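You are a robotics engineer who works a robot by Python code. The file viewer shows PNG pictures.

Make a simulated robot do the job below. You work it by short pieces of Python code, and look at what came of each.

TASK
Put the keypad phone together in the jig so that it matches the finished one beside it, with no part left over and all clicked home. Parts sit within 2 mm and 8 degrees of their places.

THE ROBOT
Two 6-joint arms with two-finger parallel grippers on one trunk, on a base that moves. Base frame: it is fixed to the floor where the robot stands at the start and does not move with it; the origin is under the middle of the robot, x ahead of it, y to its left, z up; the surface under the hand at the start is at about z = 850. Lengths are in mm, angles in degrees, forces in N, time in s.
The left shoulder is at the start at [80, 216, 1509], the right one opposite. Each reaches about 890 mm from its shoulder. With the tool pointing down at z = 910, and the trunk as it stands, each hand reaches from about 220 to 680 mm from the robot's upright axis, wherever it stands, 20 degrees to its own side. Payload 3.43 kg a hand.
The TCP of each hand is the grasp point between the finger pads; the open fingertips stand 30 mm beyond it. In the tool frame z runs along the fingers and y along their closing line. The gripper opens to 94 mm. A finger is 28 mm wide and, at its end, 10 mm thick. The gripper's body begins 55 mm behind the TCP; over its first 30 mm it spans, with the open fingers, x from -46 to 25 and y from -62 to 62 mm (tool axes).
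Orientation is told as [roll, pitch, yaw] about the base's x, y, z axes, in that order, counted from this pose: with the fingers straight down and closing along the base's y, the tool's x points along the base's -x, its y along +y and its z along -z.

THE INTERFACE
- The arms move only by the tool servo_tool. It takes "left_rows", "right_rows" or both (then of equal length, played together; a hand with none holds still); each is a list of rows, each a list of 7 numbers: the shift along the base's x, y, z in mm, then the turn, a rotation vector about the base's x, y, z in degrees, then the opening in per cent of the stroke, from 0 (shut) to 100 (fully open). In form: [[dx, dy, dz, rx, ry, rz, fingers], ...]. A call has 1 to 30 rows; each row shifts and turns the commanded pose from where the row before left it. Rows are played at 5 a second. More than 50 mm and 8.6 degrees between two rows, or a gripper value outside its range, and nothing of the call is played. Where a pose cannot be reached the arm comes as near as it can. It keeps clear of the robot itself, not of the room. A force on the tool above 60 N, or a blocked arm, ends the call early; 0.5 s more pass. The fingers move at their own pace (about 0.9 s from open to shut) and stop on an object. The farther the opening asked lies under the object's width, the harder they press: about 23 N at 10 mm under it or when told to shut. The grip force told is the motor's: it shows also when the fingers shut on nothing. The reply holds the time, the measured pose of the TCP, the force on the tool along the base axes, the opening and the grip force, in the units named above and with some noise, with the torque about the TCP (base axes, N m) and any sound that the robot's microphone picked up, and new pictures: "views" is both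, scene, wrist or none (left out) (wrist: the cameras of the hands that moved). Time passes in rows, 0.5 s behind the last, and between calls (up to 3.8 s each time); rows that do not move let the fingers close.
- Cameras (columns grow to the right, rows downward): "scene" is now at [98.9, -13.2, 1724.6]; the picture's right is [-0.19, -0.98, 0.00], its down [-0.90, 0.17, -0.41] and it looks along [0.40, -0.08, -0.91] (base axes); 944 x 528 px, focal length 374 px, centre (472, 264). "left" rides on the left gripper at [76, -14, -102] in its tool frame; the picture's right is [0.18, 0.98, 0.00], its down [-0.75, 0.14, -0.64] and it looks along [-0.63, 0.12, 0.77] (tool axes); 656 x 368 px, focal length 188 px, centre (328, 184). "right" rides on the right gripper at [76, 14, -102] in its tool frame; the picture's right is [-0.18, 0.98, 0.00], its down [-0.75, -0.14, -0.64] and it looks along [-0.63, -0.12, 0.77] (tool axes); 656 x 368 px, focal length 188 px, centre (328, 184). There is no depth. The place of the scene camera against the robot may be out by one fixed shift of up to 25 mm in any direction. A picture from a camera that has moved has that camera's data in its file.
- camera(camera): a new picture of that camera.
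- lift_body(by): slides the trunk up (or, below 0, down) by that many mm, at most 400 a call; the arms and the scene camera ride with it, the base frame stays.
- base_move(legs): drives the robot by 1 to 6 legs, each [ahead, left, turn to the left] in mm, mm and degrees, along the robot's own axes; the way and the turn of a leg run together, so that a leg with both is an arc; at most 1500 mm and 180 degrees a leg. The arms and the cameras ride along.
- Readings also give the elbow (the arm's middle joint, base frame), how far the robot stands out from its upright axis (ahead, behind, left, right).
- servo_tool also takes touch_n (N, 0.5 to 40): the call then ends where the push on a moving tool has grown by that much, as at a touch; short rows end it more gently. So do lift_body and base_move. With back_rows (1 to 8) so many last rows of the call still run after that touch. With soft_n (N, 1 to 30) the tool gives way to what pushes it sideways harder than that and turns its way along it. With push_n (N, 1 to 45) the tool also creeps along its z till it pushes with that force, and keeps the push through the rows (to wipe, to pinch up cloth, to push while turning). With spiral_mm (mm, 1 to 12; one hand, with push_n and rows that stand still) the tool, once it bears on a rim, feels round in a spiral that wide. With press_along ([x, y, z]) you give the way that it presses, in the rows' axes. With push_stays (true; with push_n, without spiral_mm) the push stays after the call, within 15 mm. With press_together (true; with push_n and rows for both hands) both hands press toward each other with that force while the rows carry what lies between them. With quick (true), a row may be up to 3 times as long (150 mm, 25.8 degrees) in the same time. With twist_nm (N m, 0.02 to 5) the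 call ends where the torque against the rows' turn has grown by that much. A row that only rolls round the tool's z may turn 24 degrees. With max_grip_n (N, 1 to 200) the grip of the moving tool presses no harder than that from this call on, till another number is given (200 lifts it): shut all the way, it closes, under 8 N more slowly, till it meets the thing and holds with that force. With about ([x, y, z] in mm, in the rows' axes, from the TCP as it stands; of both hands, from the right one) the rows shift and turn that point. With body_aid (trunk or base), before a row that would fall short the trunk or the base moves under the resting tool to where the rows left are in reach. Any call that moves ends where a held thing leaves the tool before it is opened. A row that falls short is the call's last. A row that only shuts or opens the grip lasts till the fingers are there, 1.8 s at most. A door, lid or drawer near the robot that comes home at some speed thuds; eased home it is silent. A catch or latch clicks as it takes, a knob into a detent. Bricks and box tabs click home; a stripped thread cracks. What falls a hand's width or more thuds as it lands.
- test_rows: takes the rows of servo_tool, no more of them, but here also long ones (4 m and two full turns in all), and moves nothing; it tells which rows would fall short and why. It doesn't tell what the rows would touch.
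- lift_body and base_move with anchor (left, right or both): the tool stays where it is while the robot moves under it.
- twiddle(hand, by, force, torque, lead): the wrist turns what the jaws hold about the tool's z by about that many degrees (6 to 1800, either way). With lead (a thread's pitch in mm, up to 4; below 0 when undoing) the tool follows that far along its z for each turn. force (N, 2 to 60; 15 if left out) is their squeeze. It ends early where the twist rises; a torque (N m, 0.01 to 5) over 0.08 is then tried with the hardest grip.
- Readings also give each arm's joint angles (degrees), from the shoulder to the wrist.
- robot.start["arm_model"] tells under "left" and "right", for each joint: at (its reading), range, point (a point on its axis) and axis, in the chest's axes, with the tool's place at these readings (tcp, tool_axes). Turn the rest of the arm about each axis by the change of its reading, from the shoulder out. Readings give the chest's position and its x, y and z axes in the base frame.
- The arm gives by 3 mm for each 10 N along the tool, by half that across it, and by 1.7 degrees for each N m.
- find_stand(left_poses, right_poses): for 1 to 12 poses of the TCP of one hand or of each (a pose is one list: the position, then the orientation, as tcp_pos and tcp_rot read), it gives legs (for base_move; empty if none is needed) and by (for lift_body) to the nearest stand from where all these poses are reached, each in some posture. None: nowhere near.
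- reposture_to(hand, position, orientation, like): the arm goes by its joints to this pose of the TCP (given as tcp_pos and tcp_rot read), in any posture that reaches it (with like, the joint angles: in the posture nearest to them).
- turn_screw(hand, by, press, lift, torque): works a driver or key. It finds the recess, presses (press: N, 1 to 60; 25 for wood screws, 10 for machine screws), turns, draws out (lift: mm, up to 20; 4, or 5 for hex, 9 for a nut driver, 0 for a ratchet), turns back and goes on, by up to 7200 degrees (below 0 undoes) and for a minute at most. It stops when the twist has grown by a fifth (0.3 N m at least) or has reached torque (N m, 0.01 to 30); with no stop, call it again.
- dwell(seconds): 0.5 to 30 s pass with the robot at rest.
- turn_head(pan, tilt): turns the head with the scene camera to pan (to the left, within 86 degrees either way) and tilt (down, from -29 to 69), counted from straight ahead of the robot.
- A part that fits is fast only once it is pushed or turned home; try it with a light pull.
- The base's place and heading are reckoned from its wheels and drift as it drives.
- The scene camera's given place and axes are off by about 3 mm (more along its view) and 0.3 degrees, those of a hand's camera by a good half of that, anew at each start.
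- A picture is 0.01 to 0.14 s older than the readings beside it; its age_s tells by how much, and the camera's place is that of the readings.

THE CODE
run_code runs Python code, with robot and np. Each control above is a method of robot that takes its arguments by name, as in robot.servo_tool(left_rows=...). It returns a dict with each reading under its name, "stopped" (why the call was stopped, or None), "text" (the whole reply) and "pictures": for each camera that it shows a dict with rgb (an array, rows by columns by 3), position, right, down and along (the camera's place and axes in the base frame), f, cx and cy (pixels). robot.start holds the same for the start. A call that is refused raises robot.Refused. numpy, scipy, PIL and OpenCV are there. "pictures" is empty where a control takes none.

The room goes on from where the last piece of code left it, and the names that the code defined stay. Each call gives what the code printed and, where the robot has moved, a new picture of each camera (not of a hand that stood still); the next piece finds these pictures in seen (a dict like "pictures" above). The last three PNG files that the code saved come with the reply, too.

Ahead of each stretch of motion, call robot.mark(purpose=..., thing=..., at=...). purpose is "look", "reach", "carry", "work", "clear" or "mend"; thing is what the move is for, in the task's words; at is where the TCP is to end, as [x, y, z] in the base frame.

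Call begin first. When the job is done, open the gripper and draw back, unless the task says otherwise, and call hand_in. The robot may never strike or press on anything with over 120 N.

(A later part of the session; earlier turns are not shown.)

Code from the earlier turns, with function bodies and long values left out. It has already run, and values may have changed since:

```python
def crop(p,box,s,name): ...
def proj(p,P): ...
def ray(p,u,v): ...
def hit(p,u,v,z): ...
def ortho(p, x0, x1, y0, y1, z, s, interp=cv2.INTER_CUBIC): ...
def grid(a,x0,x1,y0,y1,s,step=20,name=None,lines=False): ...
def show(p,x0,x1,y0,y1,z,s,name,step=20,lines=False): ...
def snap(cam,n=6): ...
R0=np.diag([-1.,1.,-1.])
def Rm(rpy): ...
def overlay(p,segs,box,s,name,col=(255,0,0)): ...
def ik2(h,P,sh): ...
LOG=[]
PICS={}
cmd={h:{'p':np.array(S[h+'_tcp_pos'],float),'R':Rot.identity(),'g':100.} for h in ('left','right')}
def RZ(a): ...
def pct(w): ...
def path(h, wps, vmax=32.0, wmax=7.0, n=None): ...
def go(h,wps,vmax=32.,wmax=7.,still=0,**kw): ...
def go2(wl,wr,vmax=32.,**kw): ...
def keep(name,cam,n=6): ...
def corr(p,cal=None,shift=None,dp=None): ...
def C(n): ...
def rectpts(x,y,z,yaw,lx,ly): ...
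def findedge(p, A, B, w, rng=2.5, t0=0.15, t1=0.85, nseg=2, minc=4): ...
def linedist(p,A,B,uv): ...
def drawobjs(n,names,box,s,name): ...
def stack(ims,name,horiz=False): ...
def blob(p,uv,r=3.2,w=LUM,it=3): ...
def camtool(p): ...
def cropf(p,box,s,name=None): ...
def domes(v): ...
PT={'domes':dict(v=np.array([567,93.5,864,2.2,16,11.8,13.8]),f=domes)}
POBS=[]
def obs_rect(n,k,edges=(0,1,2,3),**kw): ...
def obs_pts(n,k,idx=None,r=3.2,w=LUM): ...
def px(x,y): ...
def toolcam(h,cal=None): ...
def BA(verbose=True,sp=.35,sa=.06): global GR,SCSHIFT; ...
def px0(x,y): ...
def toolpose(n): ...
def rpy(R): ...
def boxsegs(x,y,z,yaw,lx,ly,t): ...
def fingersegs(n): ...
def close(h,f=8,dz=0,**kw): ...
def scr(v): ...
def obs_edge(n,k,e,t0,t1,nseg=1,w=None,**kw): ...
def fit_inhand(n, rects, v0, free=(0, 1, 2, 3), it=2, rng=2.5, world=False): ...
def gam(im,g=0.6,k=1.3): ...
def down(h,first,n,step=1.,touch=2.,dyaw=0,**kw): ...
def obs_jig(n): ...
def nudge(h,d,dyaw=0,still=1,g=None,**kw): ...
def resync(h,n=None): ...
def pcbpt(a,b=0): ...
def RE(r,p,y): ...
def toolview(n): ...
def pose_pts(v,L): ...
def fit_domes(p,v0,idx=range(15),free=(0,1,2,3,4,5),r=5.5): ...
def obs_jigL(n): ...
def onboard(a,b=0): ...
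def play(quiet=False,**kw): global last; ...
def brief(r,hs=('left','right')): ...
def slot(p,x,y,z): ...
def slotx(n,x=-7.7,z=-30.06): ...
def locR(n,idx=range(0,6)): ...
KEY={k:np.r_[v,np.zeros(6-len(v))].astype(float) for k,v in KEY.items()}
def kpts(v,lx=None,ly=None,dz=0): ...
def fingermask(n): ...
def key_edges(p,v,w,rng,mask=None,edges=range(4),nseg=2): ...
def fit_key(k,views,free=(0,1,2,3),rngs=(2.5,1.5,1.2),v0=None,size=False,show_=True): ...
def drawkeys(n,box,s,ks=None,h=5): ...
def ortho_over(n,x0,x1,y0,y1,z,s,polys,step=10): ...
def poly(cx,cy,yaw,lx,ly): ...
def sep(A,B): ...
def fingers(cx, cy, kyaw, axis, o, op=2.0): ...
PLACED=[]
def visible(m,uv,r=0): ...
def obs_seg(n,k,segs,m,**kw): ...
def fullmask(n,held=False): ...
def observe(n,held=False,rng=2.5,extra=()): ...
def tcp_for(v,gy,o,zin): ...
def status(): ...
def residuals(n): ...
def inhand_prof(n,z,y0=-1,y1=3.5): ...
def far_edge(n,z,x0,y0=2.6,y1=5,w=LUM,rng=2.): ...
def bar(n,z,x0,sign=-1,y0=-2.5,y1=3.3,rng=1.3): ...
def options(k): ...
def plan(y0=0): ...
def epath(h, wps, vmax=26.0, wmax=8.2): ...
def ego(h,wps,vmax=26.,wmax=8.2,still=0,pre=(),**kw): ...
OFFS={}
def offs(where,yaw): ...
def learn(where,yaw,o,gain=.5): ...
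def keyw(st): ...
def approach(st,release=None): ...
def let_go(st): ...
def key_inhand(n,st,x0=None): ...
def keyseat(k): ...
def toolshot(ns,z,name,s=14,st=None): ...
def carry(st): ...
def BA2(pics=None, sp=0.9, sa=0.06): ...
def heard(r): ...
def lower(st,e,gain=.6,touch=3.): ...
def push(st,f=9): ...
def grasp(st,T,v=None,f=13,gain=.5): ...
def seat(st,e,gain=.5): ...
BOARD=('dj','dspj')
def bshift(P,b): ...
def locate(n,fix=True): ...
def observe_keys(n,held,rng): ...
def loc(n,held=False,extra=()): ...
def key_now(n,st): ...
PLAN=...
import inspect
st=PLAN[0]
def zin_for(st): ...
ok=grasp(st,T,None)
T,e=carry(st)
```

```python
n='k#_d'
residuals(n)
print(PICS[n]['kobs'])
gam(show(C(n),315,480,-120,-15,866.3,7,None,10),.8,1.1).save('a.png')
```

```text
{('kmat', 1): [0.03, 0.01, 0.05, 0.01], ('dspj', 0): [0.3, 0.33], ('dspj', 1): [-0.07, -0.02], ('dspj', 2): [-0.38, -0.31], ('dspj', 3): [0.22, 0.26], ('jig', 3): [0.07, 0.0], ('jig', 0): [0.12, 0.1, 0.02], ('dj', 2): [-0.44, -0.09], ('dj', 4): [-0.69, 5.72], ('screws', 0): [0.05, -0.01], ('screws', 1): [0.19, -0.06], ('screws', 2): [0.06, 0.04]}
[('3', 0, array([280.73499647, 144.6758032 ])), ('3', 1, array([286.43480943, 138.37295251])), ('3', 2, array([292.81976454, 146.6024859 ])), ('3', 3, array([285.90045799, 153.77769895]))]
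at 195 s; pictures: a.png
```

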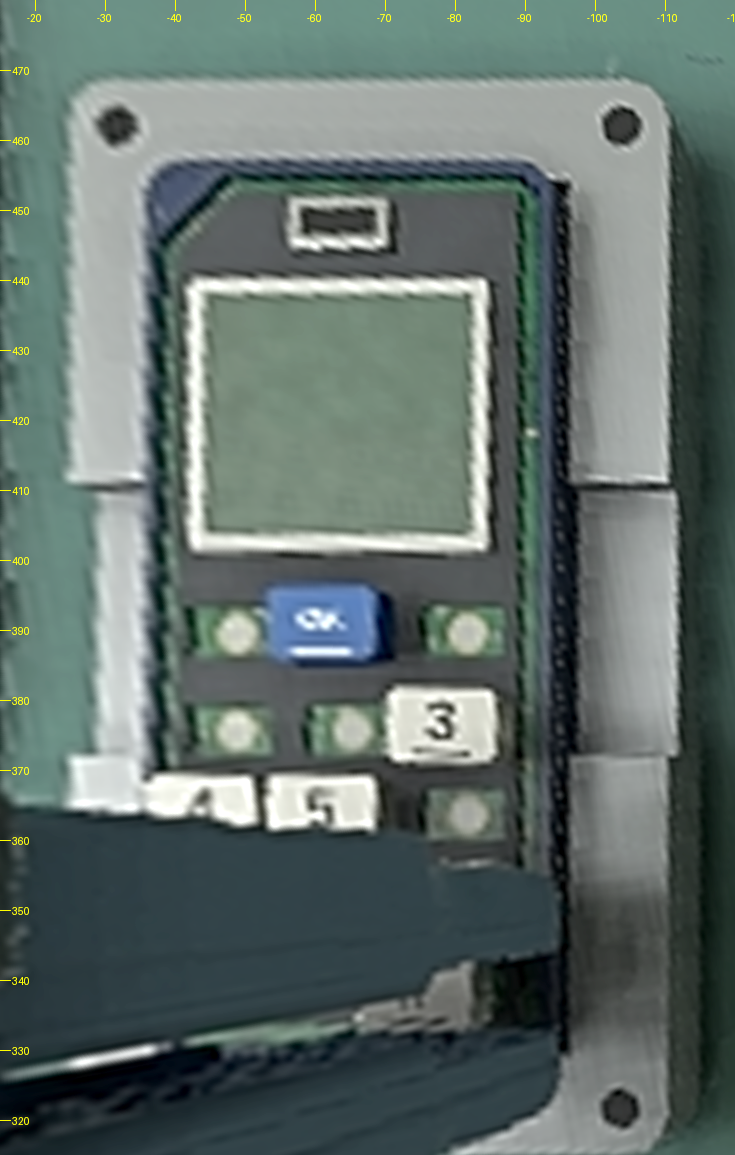

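```python
p=C(n); m=fullmask(n,True)
im=np.asarray(p['rgb']).astype(np.float32).copy(); im[m>0]*=[1,.5,.5]
from PIL import Image
Image.fromarray(im.clip(0,255).astype(np.uint8)).resize((1312,736)).save('a.png')
```

```text
at 195 s; pictures: a.png
```

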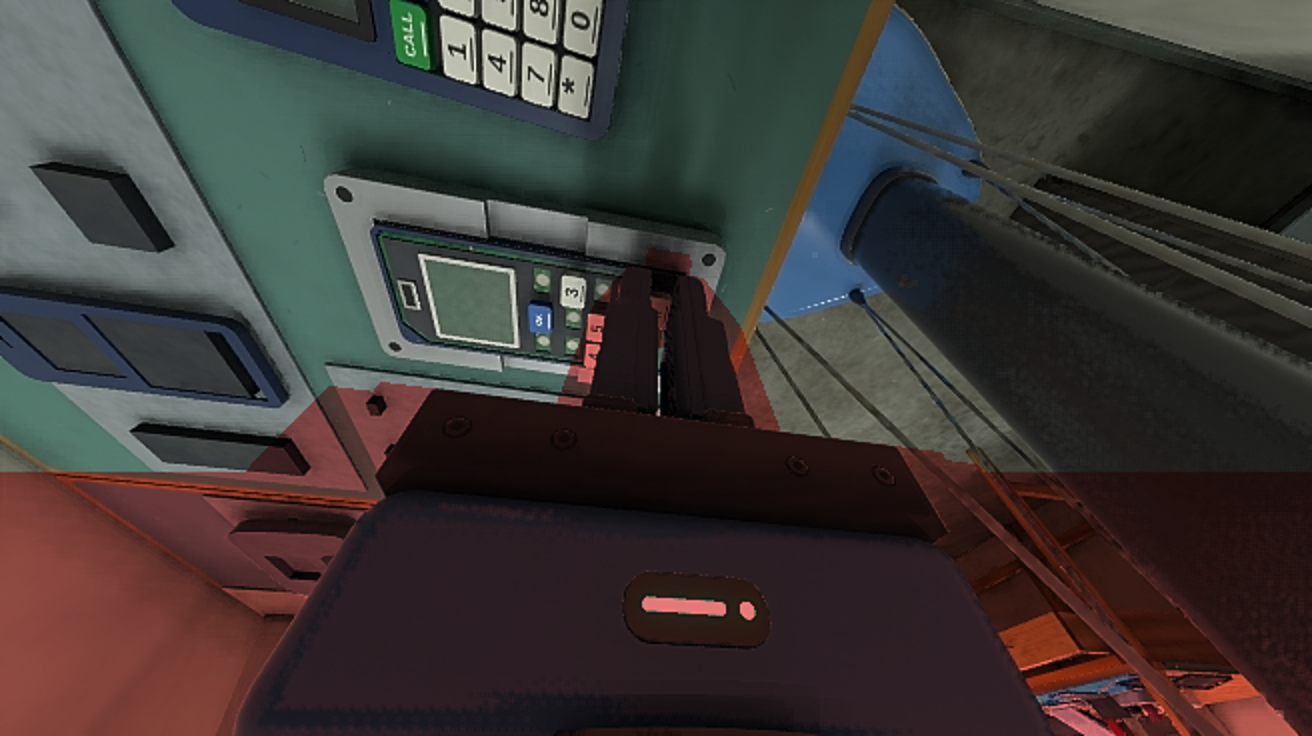

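```python
import io,contextlib
def prune(n):
    p=C(n); b=PICS[n]['bs']; bad=[]
    for o in POBS:
        if o[0]!=n: continue
        P=PT[o[1]]['f'](PT[o[1]]['v']); P=bshift(P,b) if o[1] in BOARD else P
        if o[3] is None or np.linalg.norm(proj(p,P[o[2]])-o[3])>.9: bad.append(id(o))
    POBS[:]=[o for o in POBS if id(o) not in bad]; return len(bad)
def loc(n,held=False,extra=()):
    with contextlib.redirect_stdout(io.StringIO()):
        PICS[n]['kobs']=[]; observe(n,held,3.2,extra); locate(n)
        observe(n,held,1.6,extra); observe_keys(n,held,1.0); locate(n)
    prune(n); return locate(n)
st['xin']=4.25
T,e=key_now(n,st)
r,T,e=lower(st,e,.65,touch=2.)
ims=toolshot(['k#_d','k#_e'],st['zin'],None,st=st); stack(ims+[gam(cropf(PICS['k#_e'],(270,90,410,200),5),.7,1.2)],'a.png',True)
```

```text
k#_d tool [339.51 -87.05 909.48] [-0.21 -0.13 90.1 ] board [-0.3   0.04 -0.26] rms 0.69 29
key [339.61 -82.73 879.64] to seat [-0.15  0.88 -7.8 ] off [-1.95 -0.06 -0.51]
t=196.7 stopped in row 7 (left hand): the force on the tool changed by as much | left p=[340.1, -85.5, 904.1] r=[-0.1, -0.1, 90.0] F=[0.5, -0.1, 0.9] w=9.1 gf=12.4 
k#_e tool [339.39 -86.21 904.2 ] [-0.23 -0.12 90.05] board [-0.31  0.05 -0.26] rms 0.75 25
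key [339.5  -81.9  874.37] to seat [-0.05  0.06 -2.53] off [-1.98  0.2   0.1 ]
at 197 s; pictures: scene, left, a.png
```

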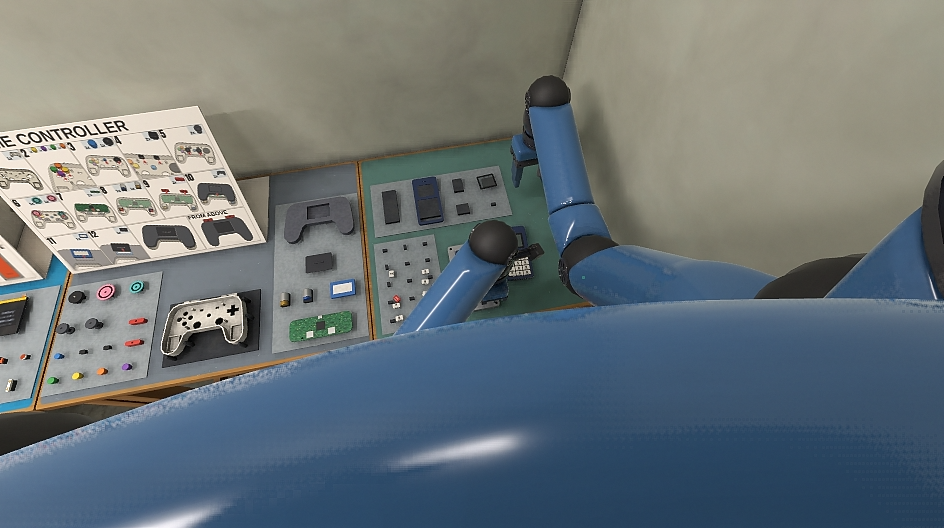

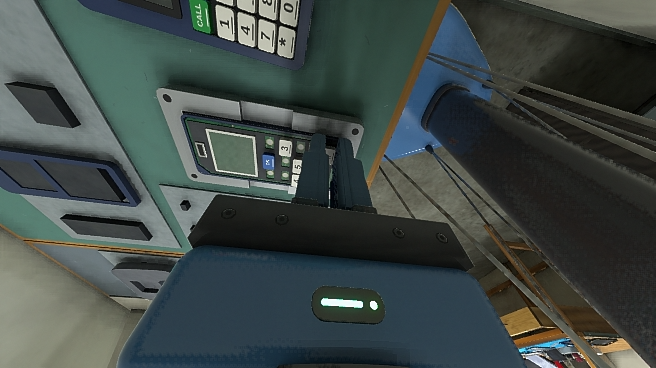

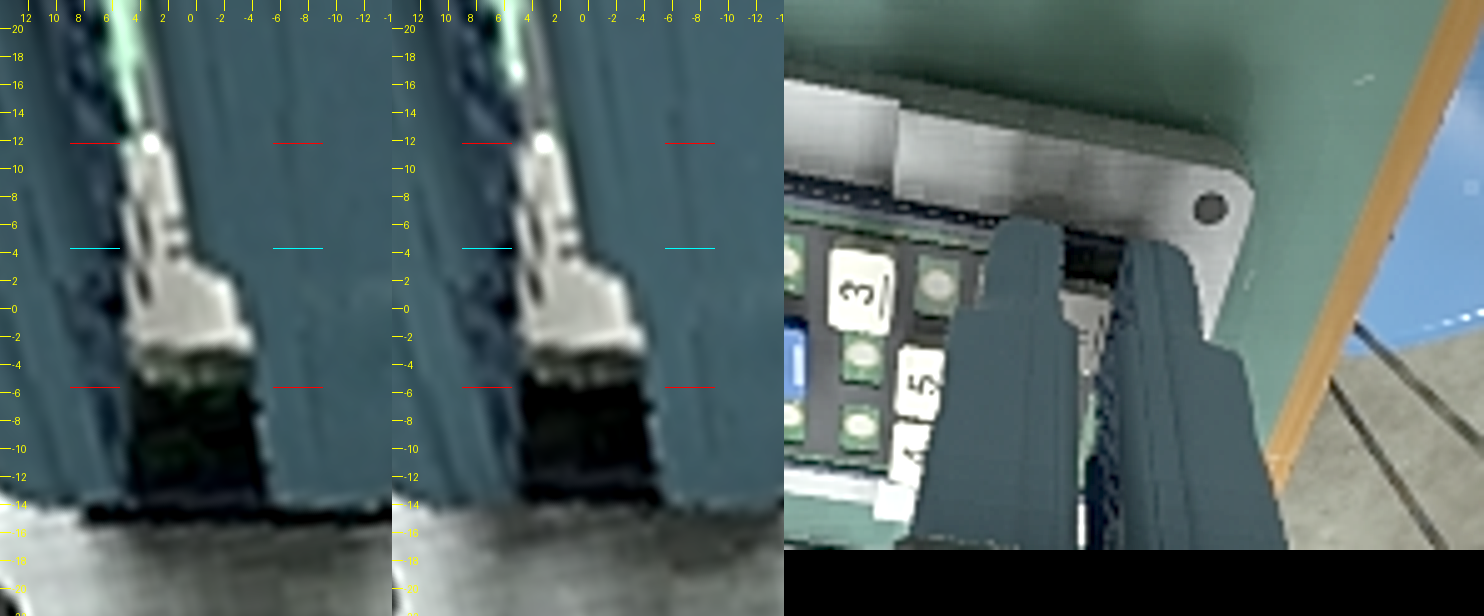

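```python
TIP=32.2
def tip_local(st): return np.array([st['cx'],st['s']*(st['w']/2+st['cy']),-TIP])
def hover_press(st,s,pitch=-6.,roll=3.,cx=-13.3,cy=7.,h=3.5):
    k=st['k']; st.update(s=s,cx=cx,cy=cy,w=keyw(st)+3.6+(5.4 if False else 0)); p=cmd['left']['p'].copy(); e0=cmd['left']['e'].copy()
    eul=[-s*roll,pitch-.1,e0[2]]; sv=keyseat(k)[:3]; sv=bshift(sv,PICS['k%s_e'%k]['bs'])
    tg=sv-RE(*eul).apply(tip_local(st)); c=tg-offs('jig',st['py']); st['tg']=tg
    robot.mark(purpose='work',thing='key '+k,at=list(tg))
    g=pct(st['w'])
    r=ego('left',[(p+[0,0,3.5+h*.5],None,st['w']),(c+[0,0,h+.7],eul,None)],vmax=9,wmax=4,still=1,pre=[[0,0,0,0,0,0,g],[0,0,0,0,0,0,g]])
    n='k%s_g'%k; keep(n,'left'); T,R=loc(n,extra=(k,)); P=T+R@R0@tip_local(st); e=bshift(keyseat(k)[:3],PICS[n]['bs'])-P
    print('tip to key',e.round(2),'off',(T-cmd['left']['p']).round(2))
    keyview(n,k); return e
def keyview(n,k,name='a.png'):
    x,y,z=keyseat(k)[:3]; b=PICS[n]['bs']
    pl=[(bshift(kpts(keyseat(k2)),b),(255,0,0) if k2==k else (0,200,255)) for k2 in set(PLACED)|{k}]
    stack([gam(ortho_over(n,x-25,x+30,y-28,y+28,z,13,pl),.8,1.1),gam(cropf(PICS[n],(260,80,410,200),6),.7,1.2)],name,True)
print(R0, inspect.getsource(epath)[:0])
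e=hover_press(st,-1,0,0,cx=0,cy=4.5)
```

```text
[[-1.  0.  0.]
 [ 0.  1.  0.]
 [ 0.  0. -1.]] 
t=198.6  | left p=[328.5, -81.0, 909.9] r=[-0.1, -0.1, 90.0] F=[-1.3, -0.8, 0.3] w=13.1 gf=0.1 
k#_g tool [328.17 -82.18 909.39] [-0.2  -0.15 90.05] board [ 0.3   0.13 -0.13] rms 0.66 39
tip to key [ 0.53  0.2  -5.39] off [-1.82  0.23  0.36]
at 199 s; pictures: scene, left, a.png
```

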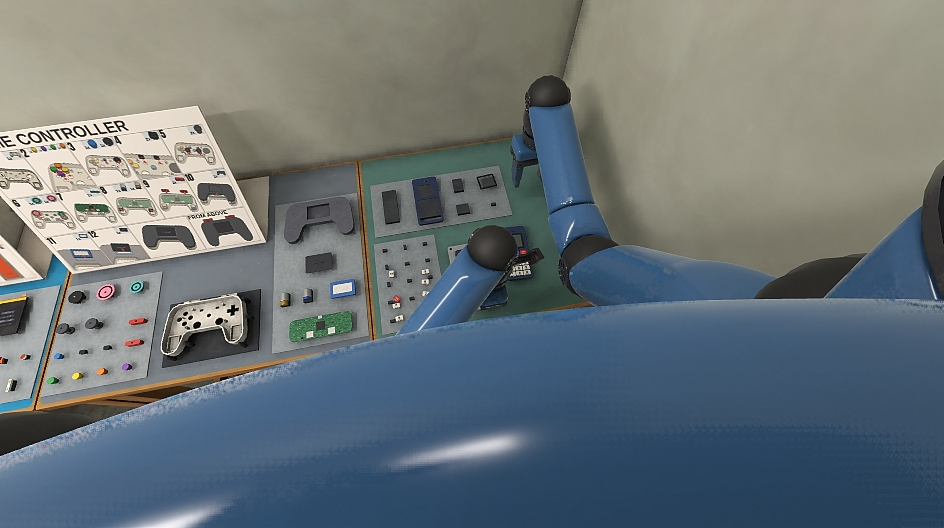

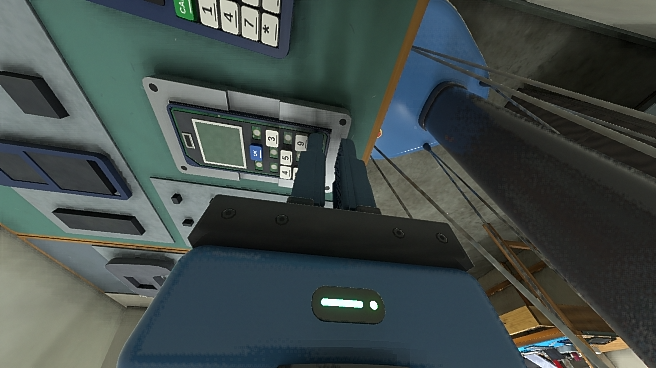

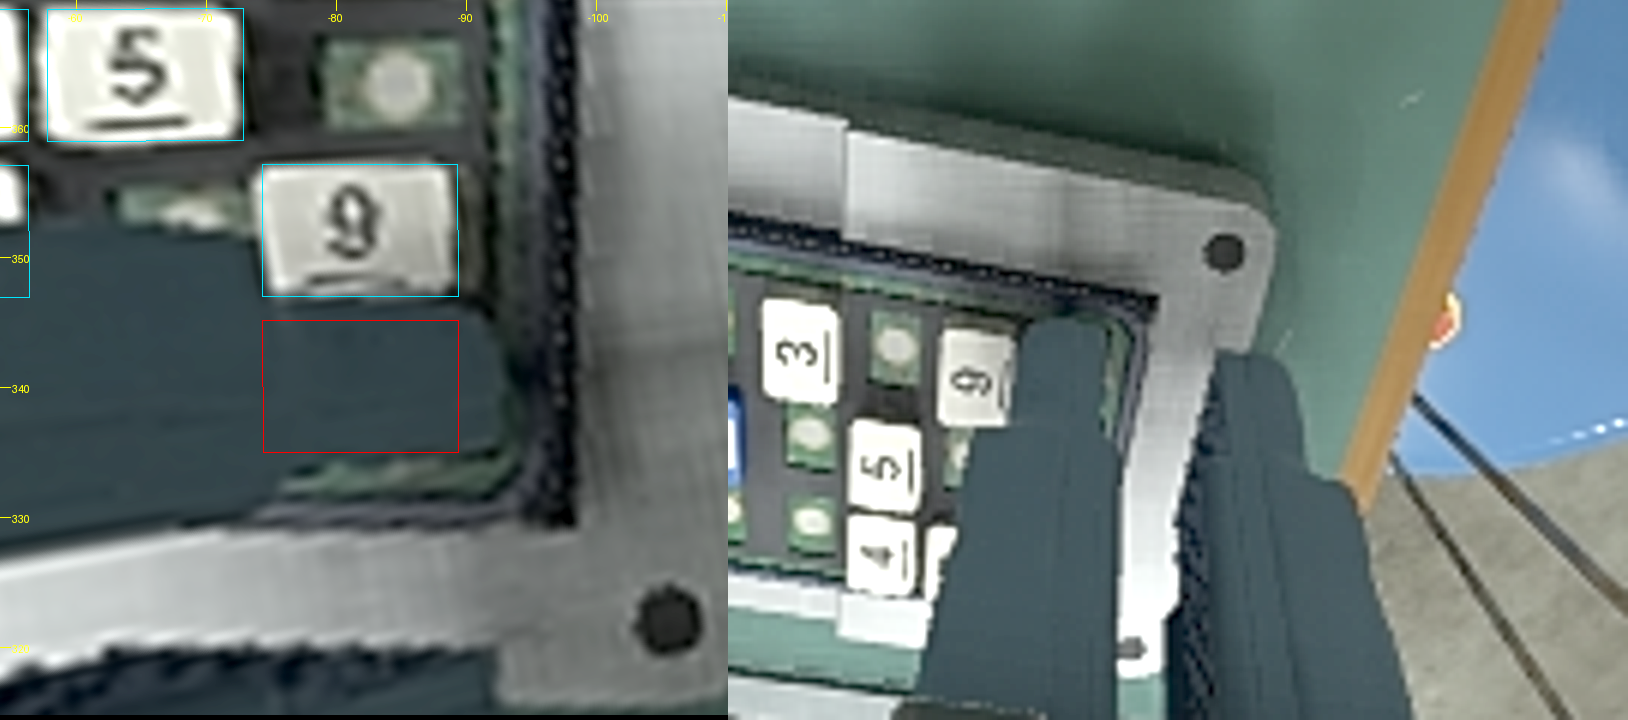

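```python
def press_key(st,e,f=9,gain=.6):
    k=st['k']; g=cmd['left']['g']; zc=-e[2]
    rows=[[e[0]*gain,e[1]*gain,-max(zc-2.5,0)*.6,0,0,0,g],[0,0,-max(zc-2.5,0)*.4,0,0,0,g]]+[[0,0,-.9,0,0,0,g]]*10
    r=play(left_rows=rows,touch_n=f); ok=heard(r)
    if ok and k not in PLACED: PLACED.append(k)
    n='k%s_h'%k; keep(n,'left'); T,R=loc(n,extra=(k,)); P=T+R@R0@tip_local(st); e=bshift(keyseat(k)[:3],PICS[n]['bs'])-P
    print('snap',ok,'tip to key',e.round(2)); return ok,e
ok,e=press_key(st,e)
```

```text
t=201.1 stopped in row 10 (left hand): the force on the tool changed by as muc | left p=[329.0, -81.6, 904.6] r=[-0.1, -0.1, 90.0] F=[0.6, -1.1, 2.4] w=12.8 gf=0.0 HEARD: SNAP
k#_h tool [328.63 -82.18 904.02] [-0.14 -0.24 90.1 ] board [ 0.29  0.04 -0.08] rms 0.79 39
snap True tip to key [ 0.11 -0.01 -0.01]
at 201 s; pictures: scene, left
```

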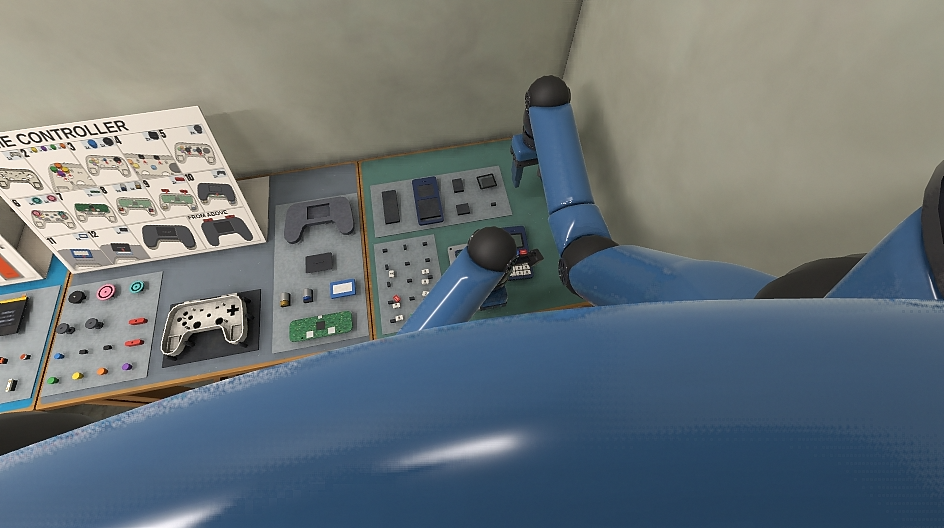

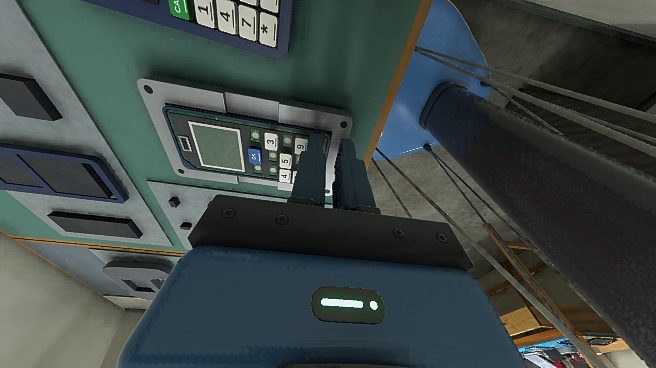

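```python
def zin_for(st): return -30.6 if st['drop'] else (-30.4 if st['k']=='CALL' else -29.8)
OFFS[('mat',90)]=np.array([-1.5,0.9,-0.4])
st=PLAN[1]; T,v=approach(st)
```

```text
t=203.5  | left p=[324.1, 81.9, 906.6] r=[-0.1, -0.1, 90.0] F=[0.2, -0.5, 0.7] w=18.8 gf=0.1 
kCALL_a tool [324.98  81.1  907.12] [-0.06 -0.15 90.07] board [0. 0. 0.] rms 0.33 19
off [-1.45  0.9  -1.18]
CALL [325.28  73.45 865.5    0.11   0.     0.  ] [] n 8 med 0.36
   was [324.9   74.1  865.5   -0.22   0.     0.  ]
at 204 s; pictures: scene, left, a.png
```

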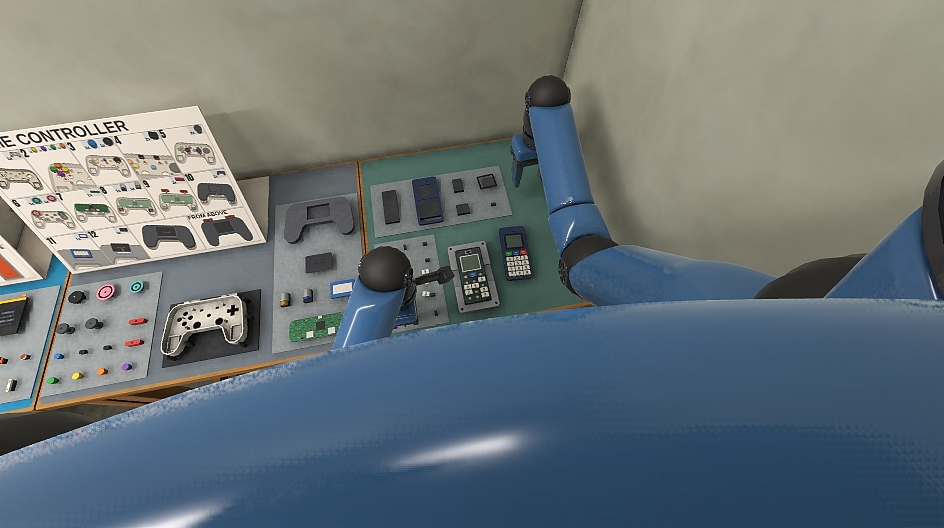

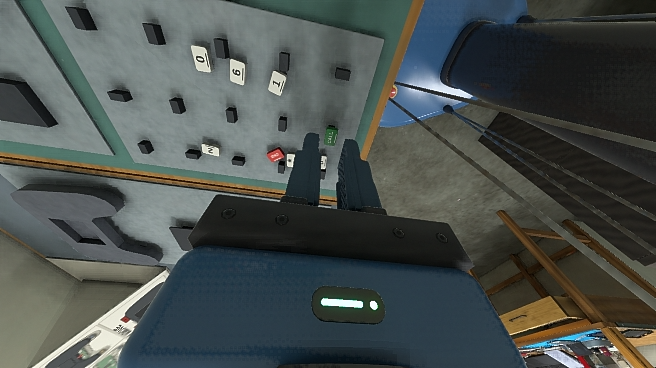

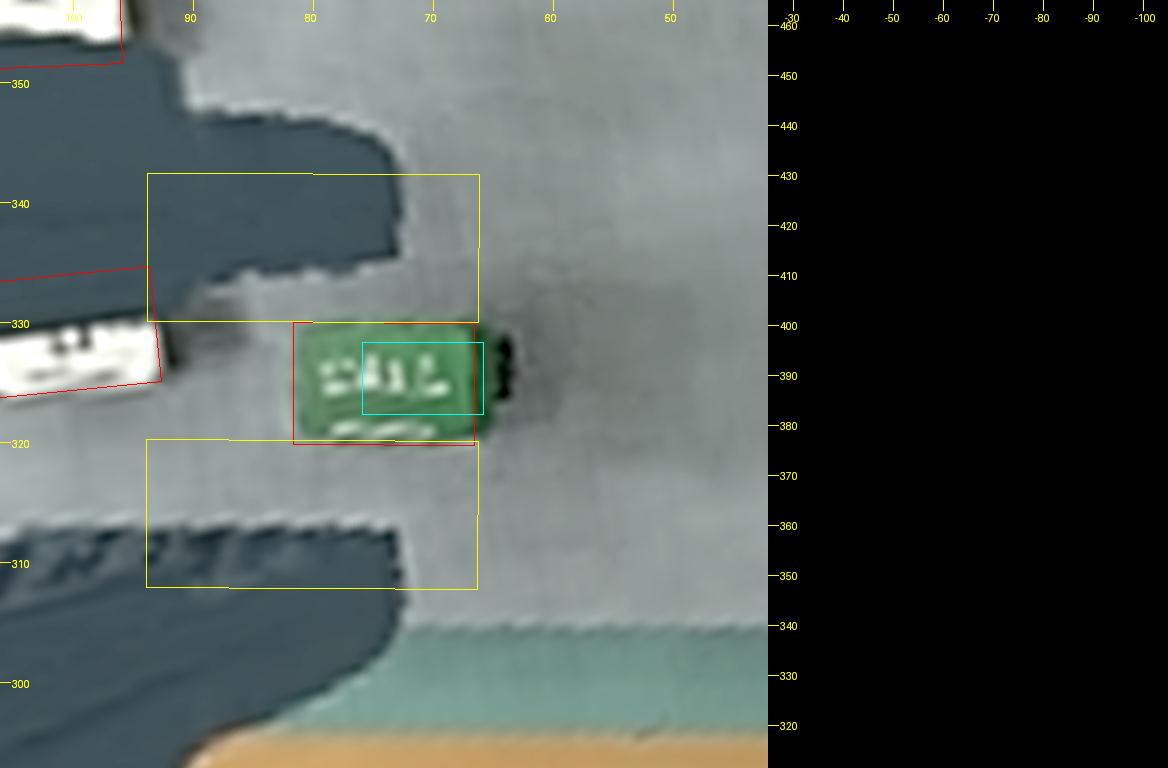

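```python
KEY['CALL'][:2]=[325.1,73.9]
ok=grasp(st,T,None); print(ok,st)
```

```text
t=205.3  | left p=[326.0, 81.1, 895.3] r=[-0.1, -0.1, 90.0] F=[0.2, 0.3, -0.4] w=14.1 gf=0.0 
kCALL_b tool [326.05  80.91 895.19] [-0.06 -0.16 90.08] board [0. 0. 0.] rms 0.28 18
want [325.12  80.9  895.9 ] off [-0.55  0.91 -1.5 ]
t=206.6  | left p=[324.9, 80.9, 895.7] r=[-0.1, -0.1, 90.0] F=[-0.2, -0.3, 0.8] w=9.2 gf=14.7 
kCALL_c tool [325.28  81.03 895.83] [-0.06 -0.19 90.09] board [0. 0. 0.] rms 0.27 19
in hand by world [ -7.23   0.22 -30.31] by edge -7.24 w 9.2
True {'k': 'CALL', 'gy': 89.8, 'py': 90, 'o': 7.0, 'axis': 1, 'dy': 0, 'clr': 9.0, 'drop': False, 'zin': -30.30715558749241, 'xin': -7.232923049784777}
at 207 s; pictures: scene, left, b.png
```

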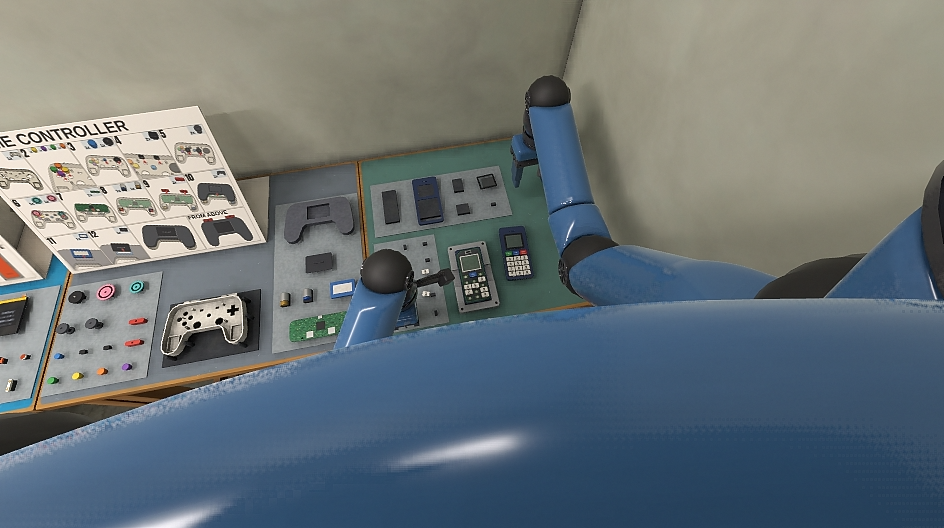

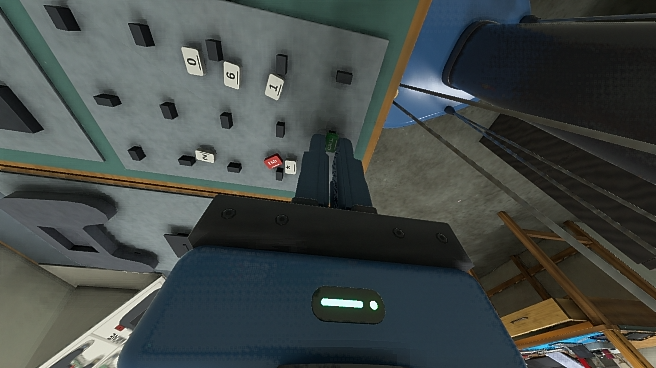

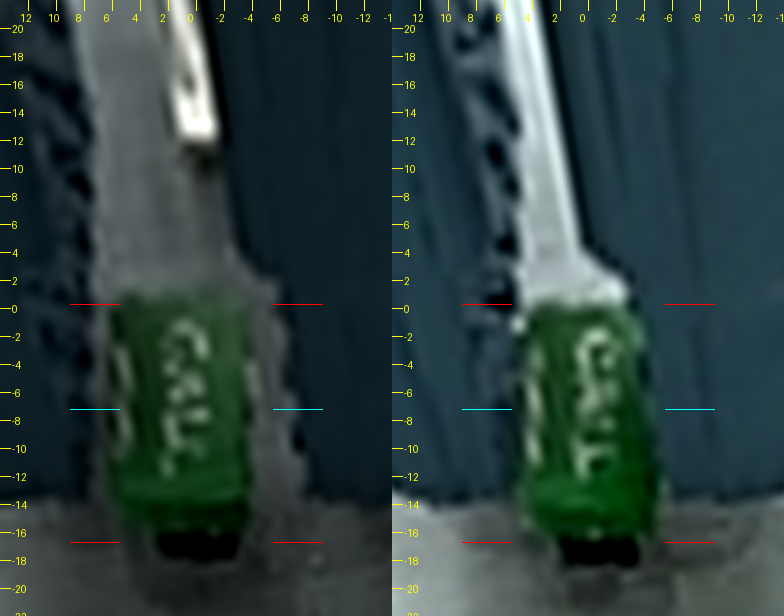

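```python
T,e=carry(st)
```

```text
t=209.1  | left p=[390.6, -41.8, 908.5] r=[-0.1, -0.2, 90.0] F=[-0.9, -0.7, 0.4] w=9.2 gf=15.6 
kCALL_d tool [390.21 -41.5  909.02] [-0.14 -0.21 90.06] board [ 0.17  0.26 -0.15] rms 0.96 49
key [390.29 -48.62 878.68] to seat [-0.39 -0.01 -6.84] off [-1.27  0.61 -1.43]
at 209 s; pictures: scene, left, a.png
```

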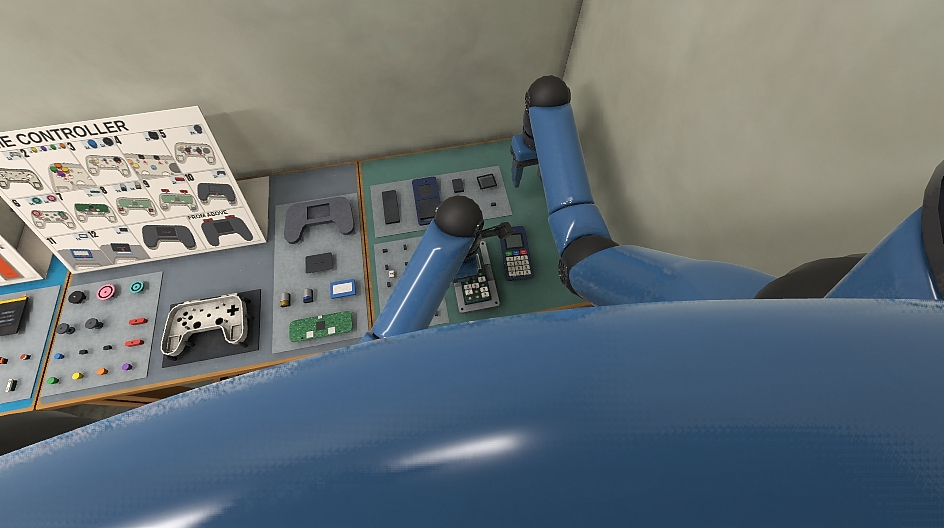

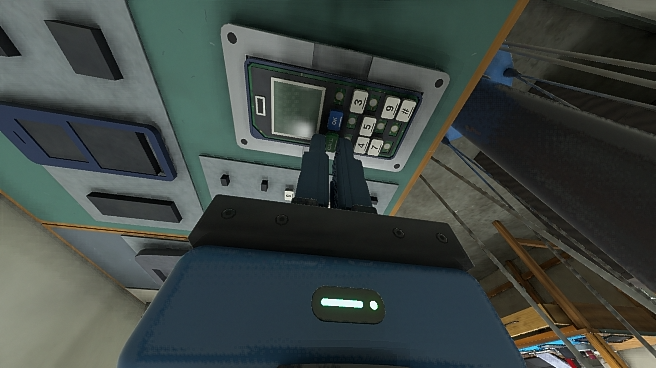

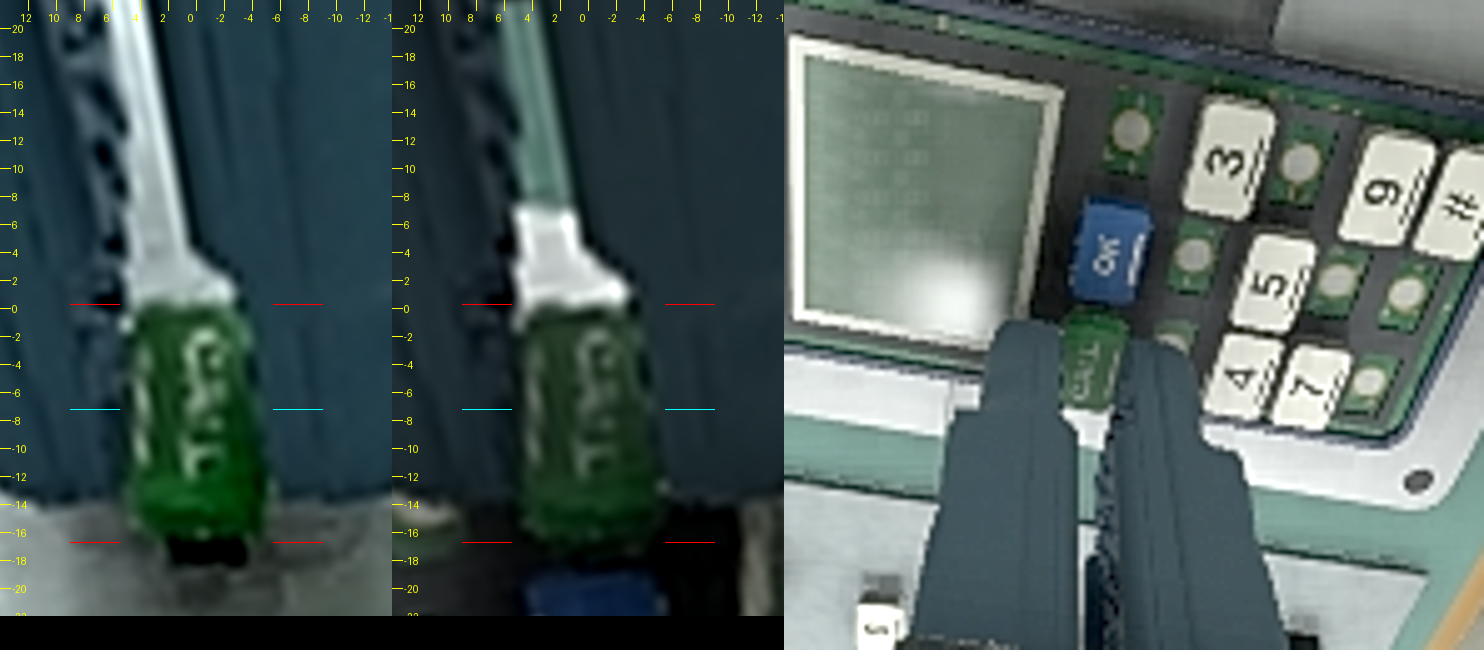

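```python
ok=seat(st,e,.6); print(ok,PLACED)
```

```text
t=212.1 stopped in row 13 (left hand): the force on the tool changed by as muc | left p=[389.7, -40.5, 902.2] r=[-0.1, -0.1, 90.0] F=[0.6, -0.2, 1.5] w=9.2 gf=14.9 
kCALL_e tool [390.15 -41.62 901.92] [-0.07 -0.13 90.06] board [ 0.21  0.6  -0.21] rms 1.01 46
key [390.19 -48.78 871.59] to seat [-0.24  0.5   0.24] off [-1.09  0.49 -0.28]
t=214.7 stopped in row 7 (left hand): the force on the tool changed by as much | left p=[388.8, -41.1, 900.2] r=[-0.1, -0.1, 90.0] F=[0.0, 0.1, 2.6] w=9.2 gf=14.4 HEARD: SNAP
True ['9', '5', '4', '3', 'OK', '7', '#', 'CALL']
at 215 s; pictures: scene, left
```

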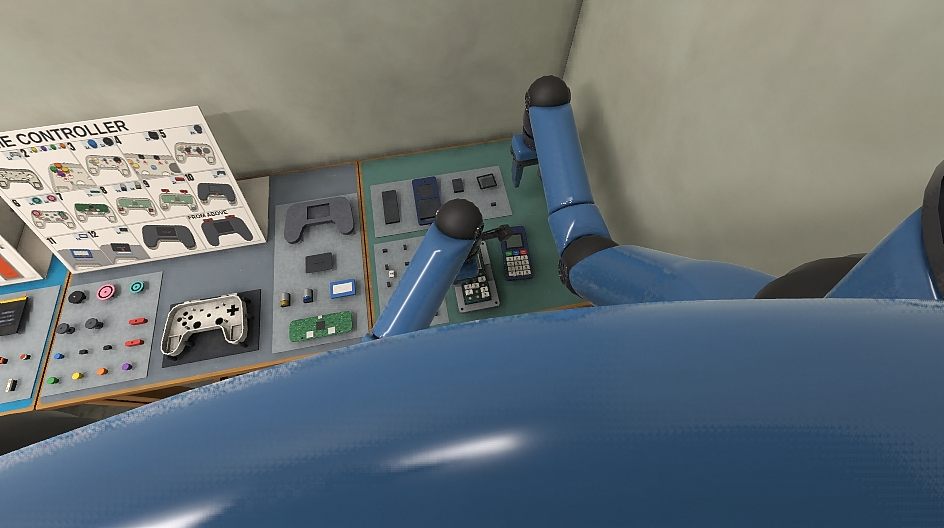

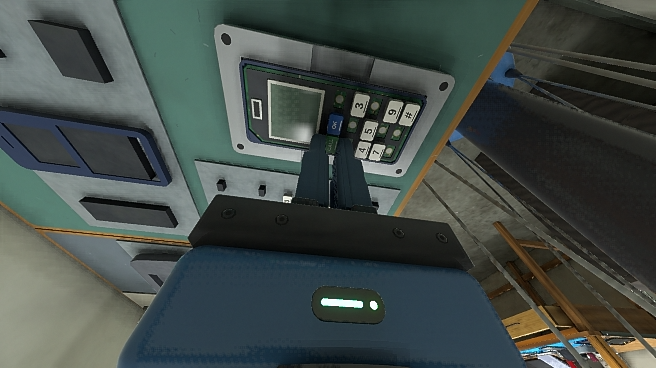

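```python
robot.mark(purpose='clear',thing='key CALL',at=list(cmd['left']['p']+[0,0,10]))
r=play(left_rows=[[0,0,.5,0,0,0,pct(13.6)]])
st=PLAN[2]; T,v=approach(st)
```

```text
t=215.7  | left p=[388.7, -41.1, 900.2] r=[0.0, -0.1, 90.0] F=[-1.0, 0.4, 0.9] w=13.2 gf=0.0 
t=218.2  | left p=[328.6, 97.6, 901.2] r=[0.1, -0.1, 95.6] F=[-0.6, 1.3, -0.2] w=19.2 gf=0.0 
k8_a tool [329.5   97.27 900.96] [ 0.16 -0.16 95.67] board [0. 0. 0.] rms 0.12 14
off [-0.93  0.53  0.01]
8 [328.43 105.68 857.4    5.12   0.     0.  ] [] n 8 med 0.03
   was [328.6 105.6 857.4   5.8   0.    0. ]
at 218 s; pictures: scene, left, a.png
```

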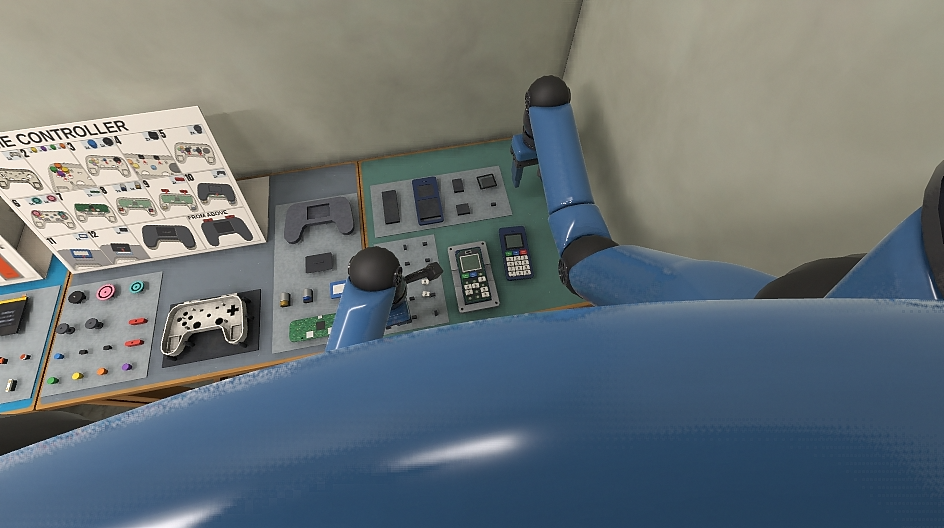

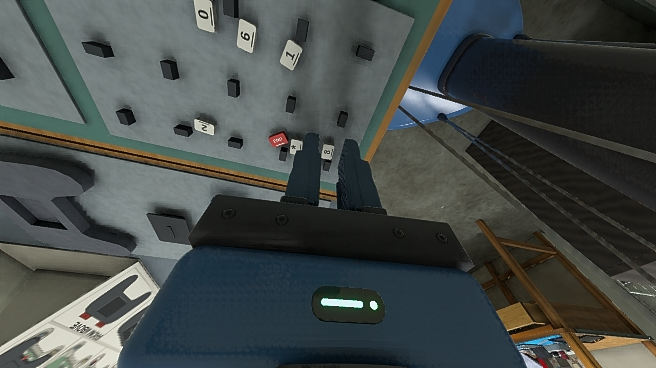

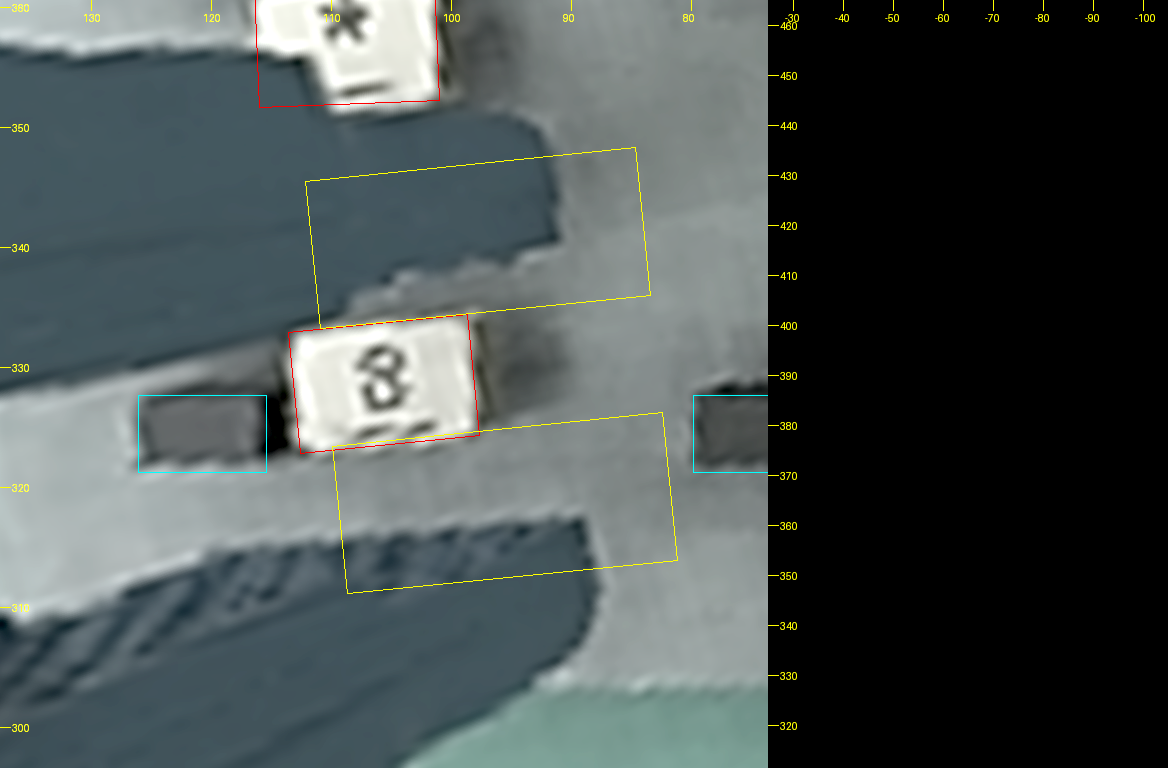

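```python
ok=grasp(st,T,v); print(ok,st)
```

```text
t=220.0  | left p=[329.6, 98.2, 889.2] r=[0.1, -0.1, 95.6] F=[-0.1, -0.6, -0.2] w=14.0 gf=0.1 
k8_b tool [329.52  97.47 888.79] [ 0.1  -0.12 95.65] board [0. 0. 0.] rms 0.19 14
want [329.29  97.7  888.  ] off [-0.75  0.5   0.32]
t=221.3  | left p=[330.0, 97.9, 888.8] r=[0.2, -0.1, 95.6] F=[-0.4, -0.1, 0.7] w=9.0 gf=14.2 
k8_c tool [329.39  97.3  887.75] [ 0.09 -0.17 95.71] board [0. 0. 0.] rms 0.3 14
in hand by world [  8.32   0.02 -30.38] by edge 8.4 w 9.0
True {'k': '8', 'gy': 95.8, 'py': 90, 'o': -8.0, 'axis': 1, 'dy': 0, 'clr': 3.3, 'drop': True, 'zin': -30.375055517094925, 'xin': 8.357442961359492}
at 221 s; pictures: scene, left, b.png
```

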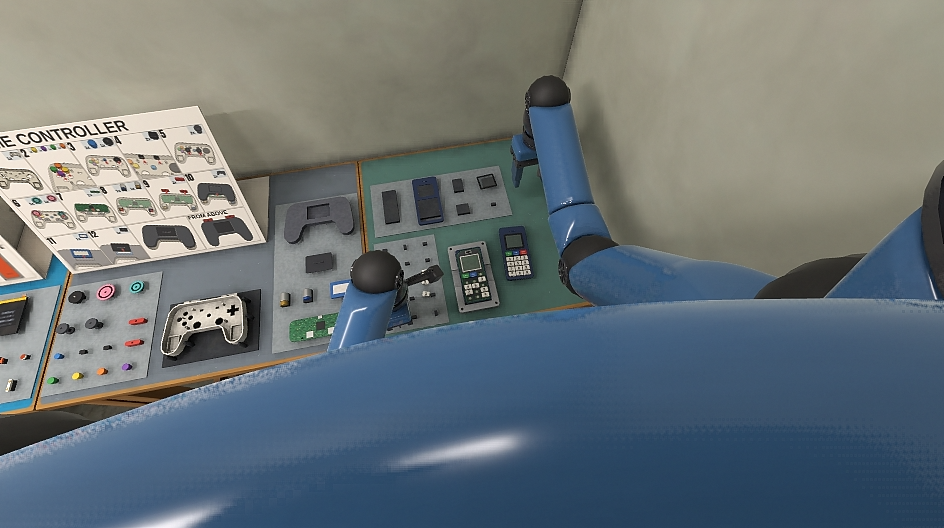

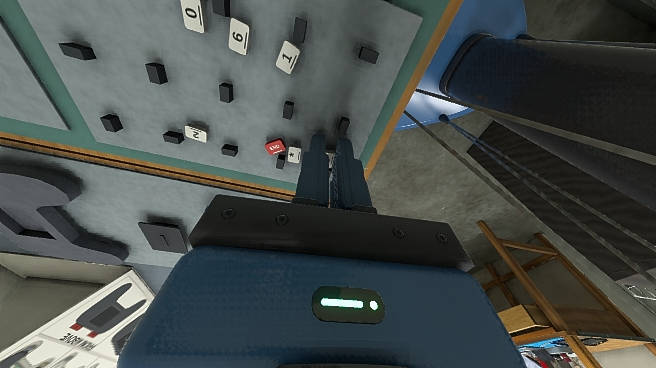

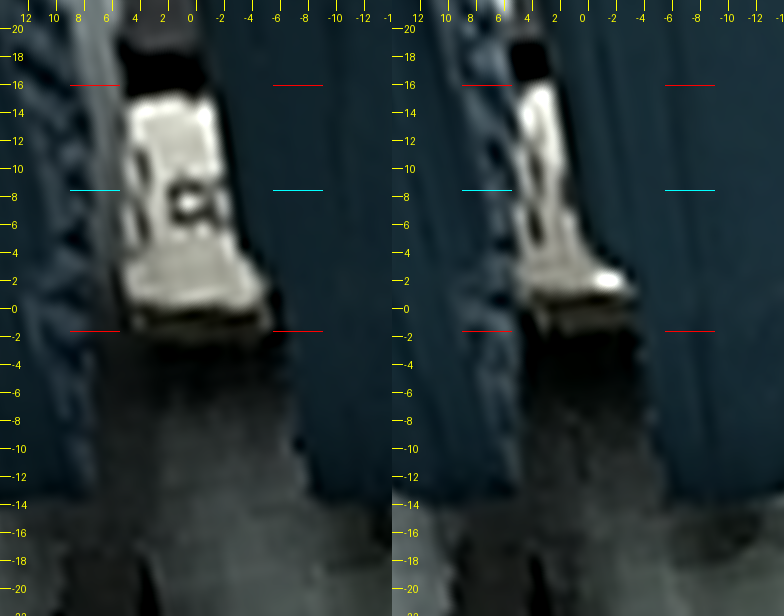

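```python
T,e=carry(st)
if np.abs(e[:2]).max()<1.5 and -9.5<e[2]<-5:
    r,T,e=lower(st,e,.65,touch=2.)
    ims=toolshot(['k8_d','k8_e'],st['zin'],None,st=st); stack(ims+[gam(cropf(PICS['k8_e'],(270,90,410,200),5),.7,1.2)],'a.png',True)
```

```text
t=224.0  | left p=[352.5, -72.7, 911.1] r=[-0.2, 0.1, 90.1] F=[0.5, -0.4, 0.5] w=9.0 gf=13.9 
k8_d tool [352.17 -73.4  911.08] [-0.19  0.05 90.17] board [ 0.29 -0.18 -0.14] rms 0.62 29
key [352.25 -65.07 880.7 ] to seat [-0.2  -0.58 -8.86] off [-1.02  1.01  0.57]
t=226.4 stopped in row 9 (left hand): the force on the tool changed by as much | left p=[352.3, -74.0, 903.5] r=[-0.2, 0.1, 90.1] F=[-0.4, 0.4, 1.3] w=9.0 gf=14.0 
k8_e tool [351.78 -73.94 904.34] [-0.16  0.05 90.21] board [ 0.12 -0.25 -0.08] rms 0.65 28
key [351.83 -65.6  873.96] to seat [ 0.05 -0.17 -2.12] off [-1.29  0.85  0.84]
at 226 s; pictures: scene, left, a.png
```

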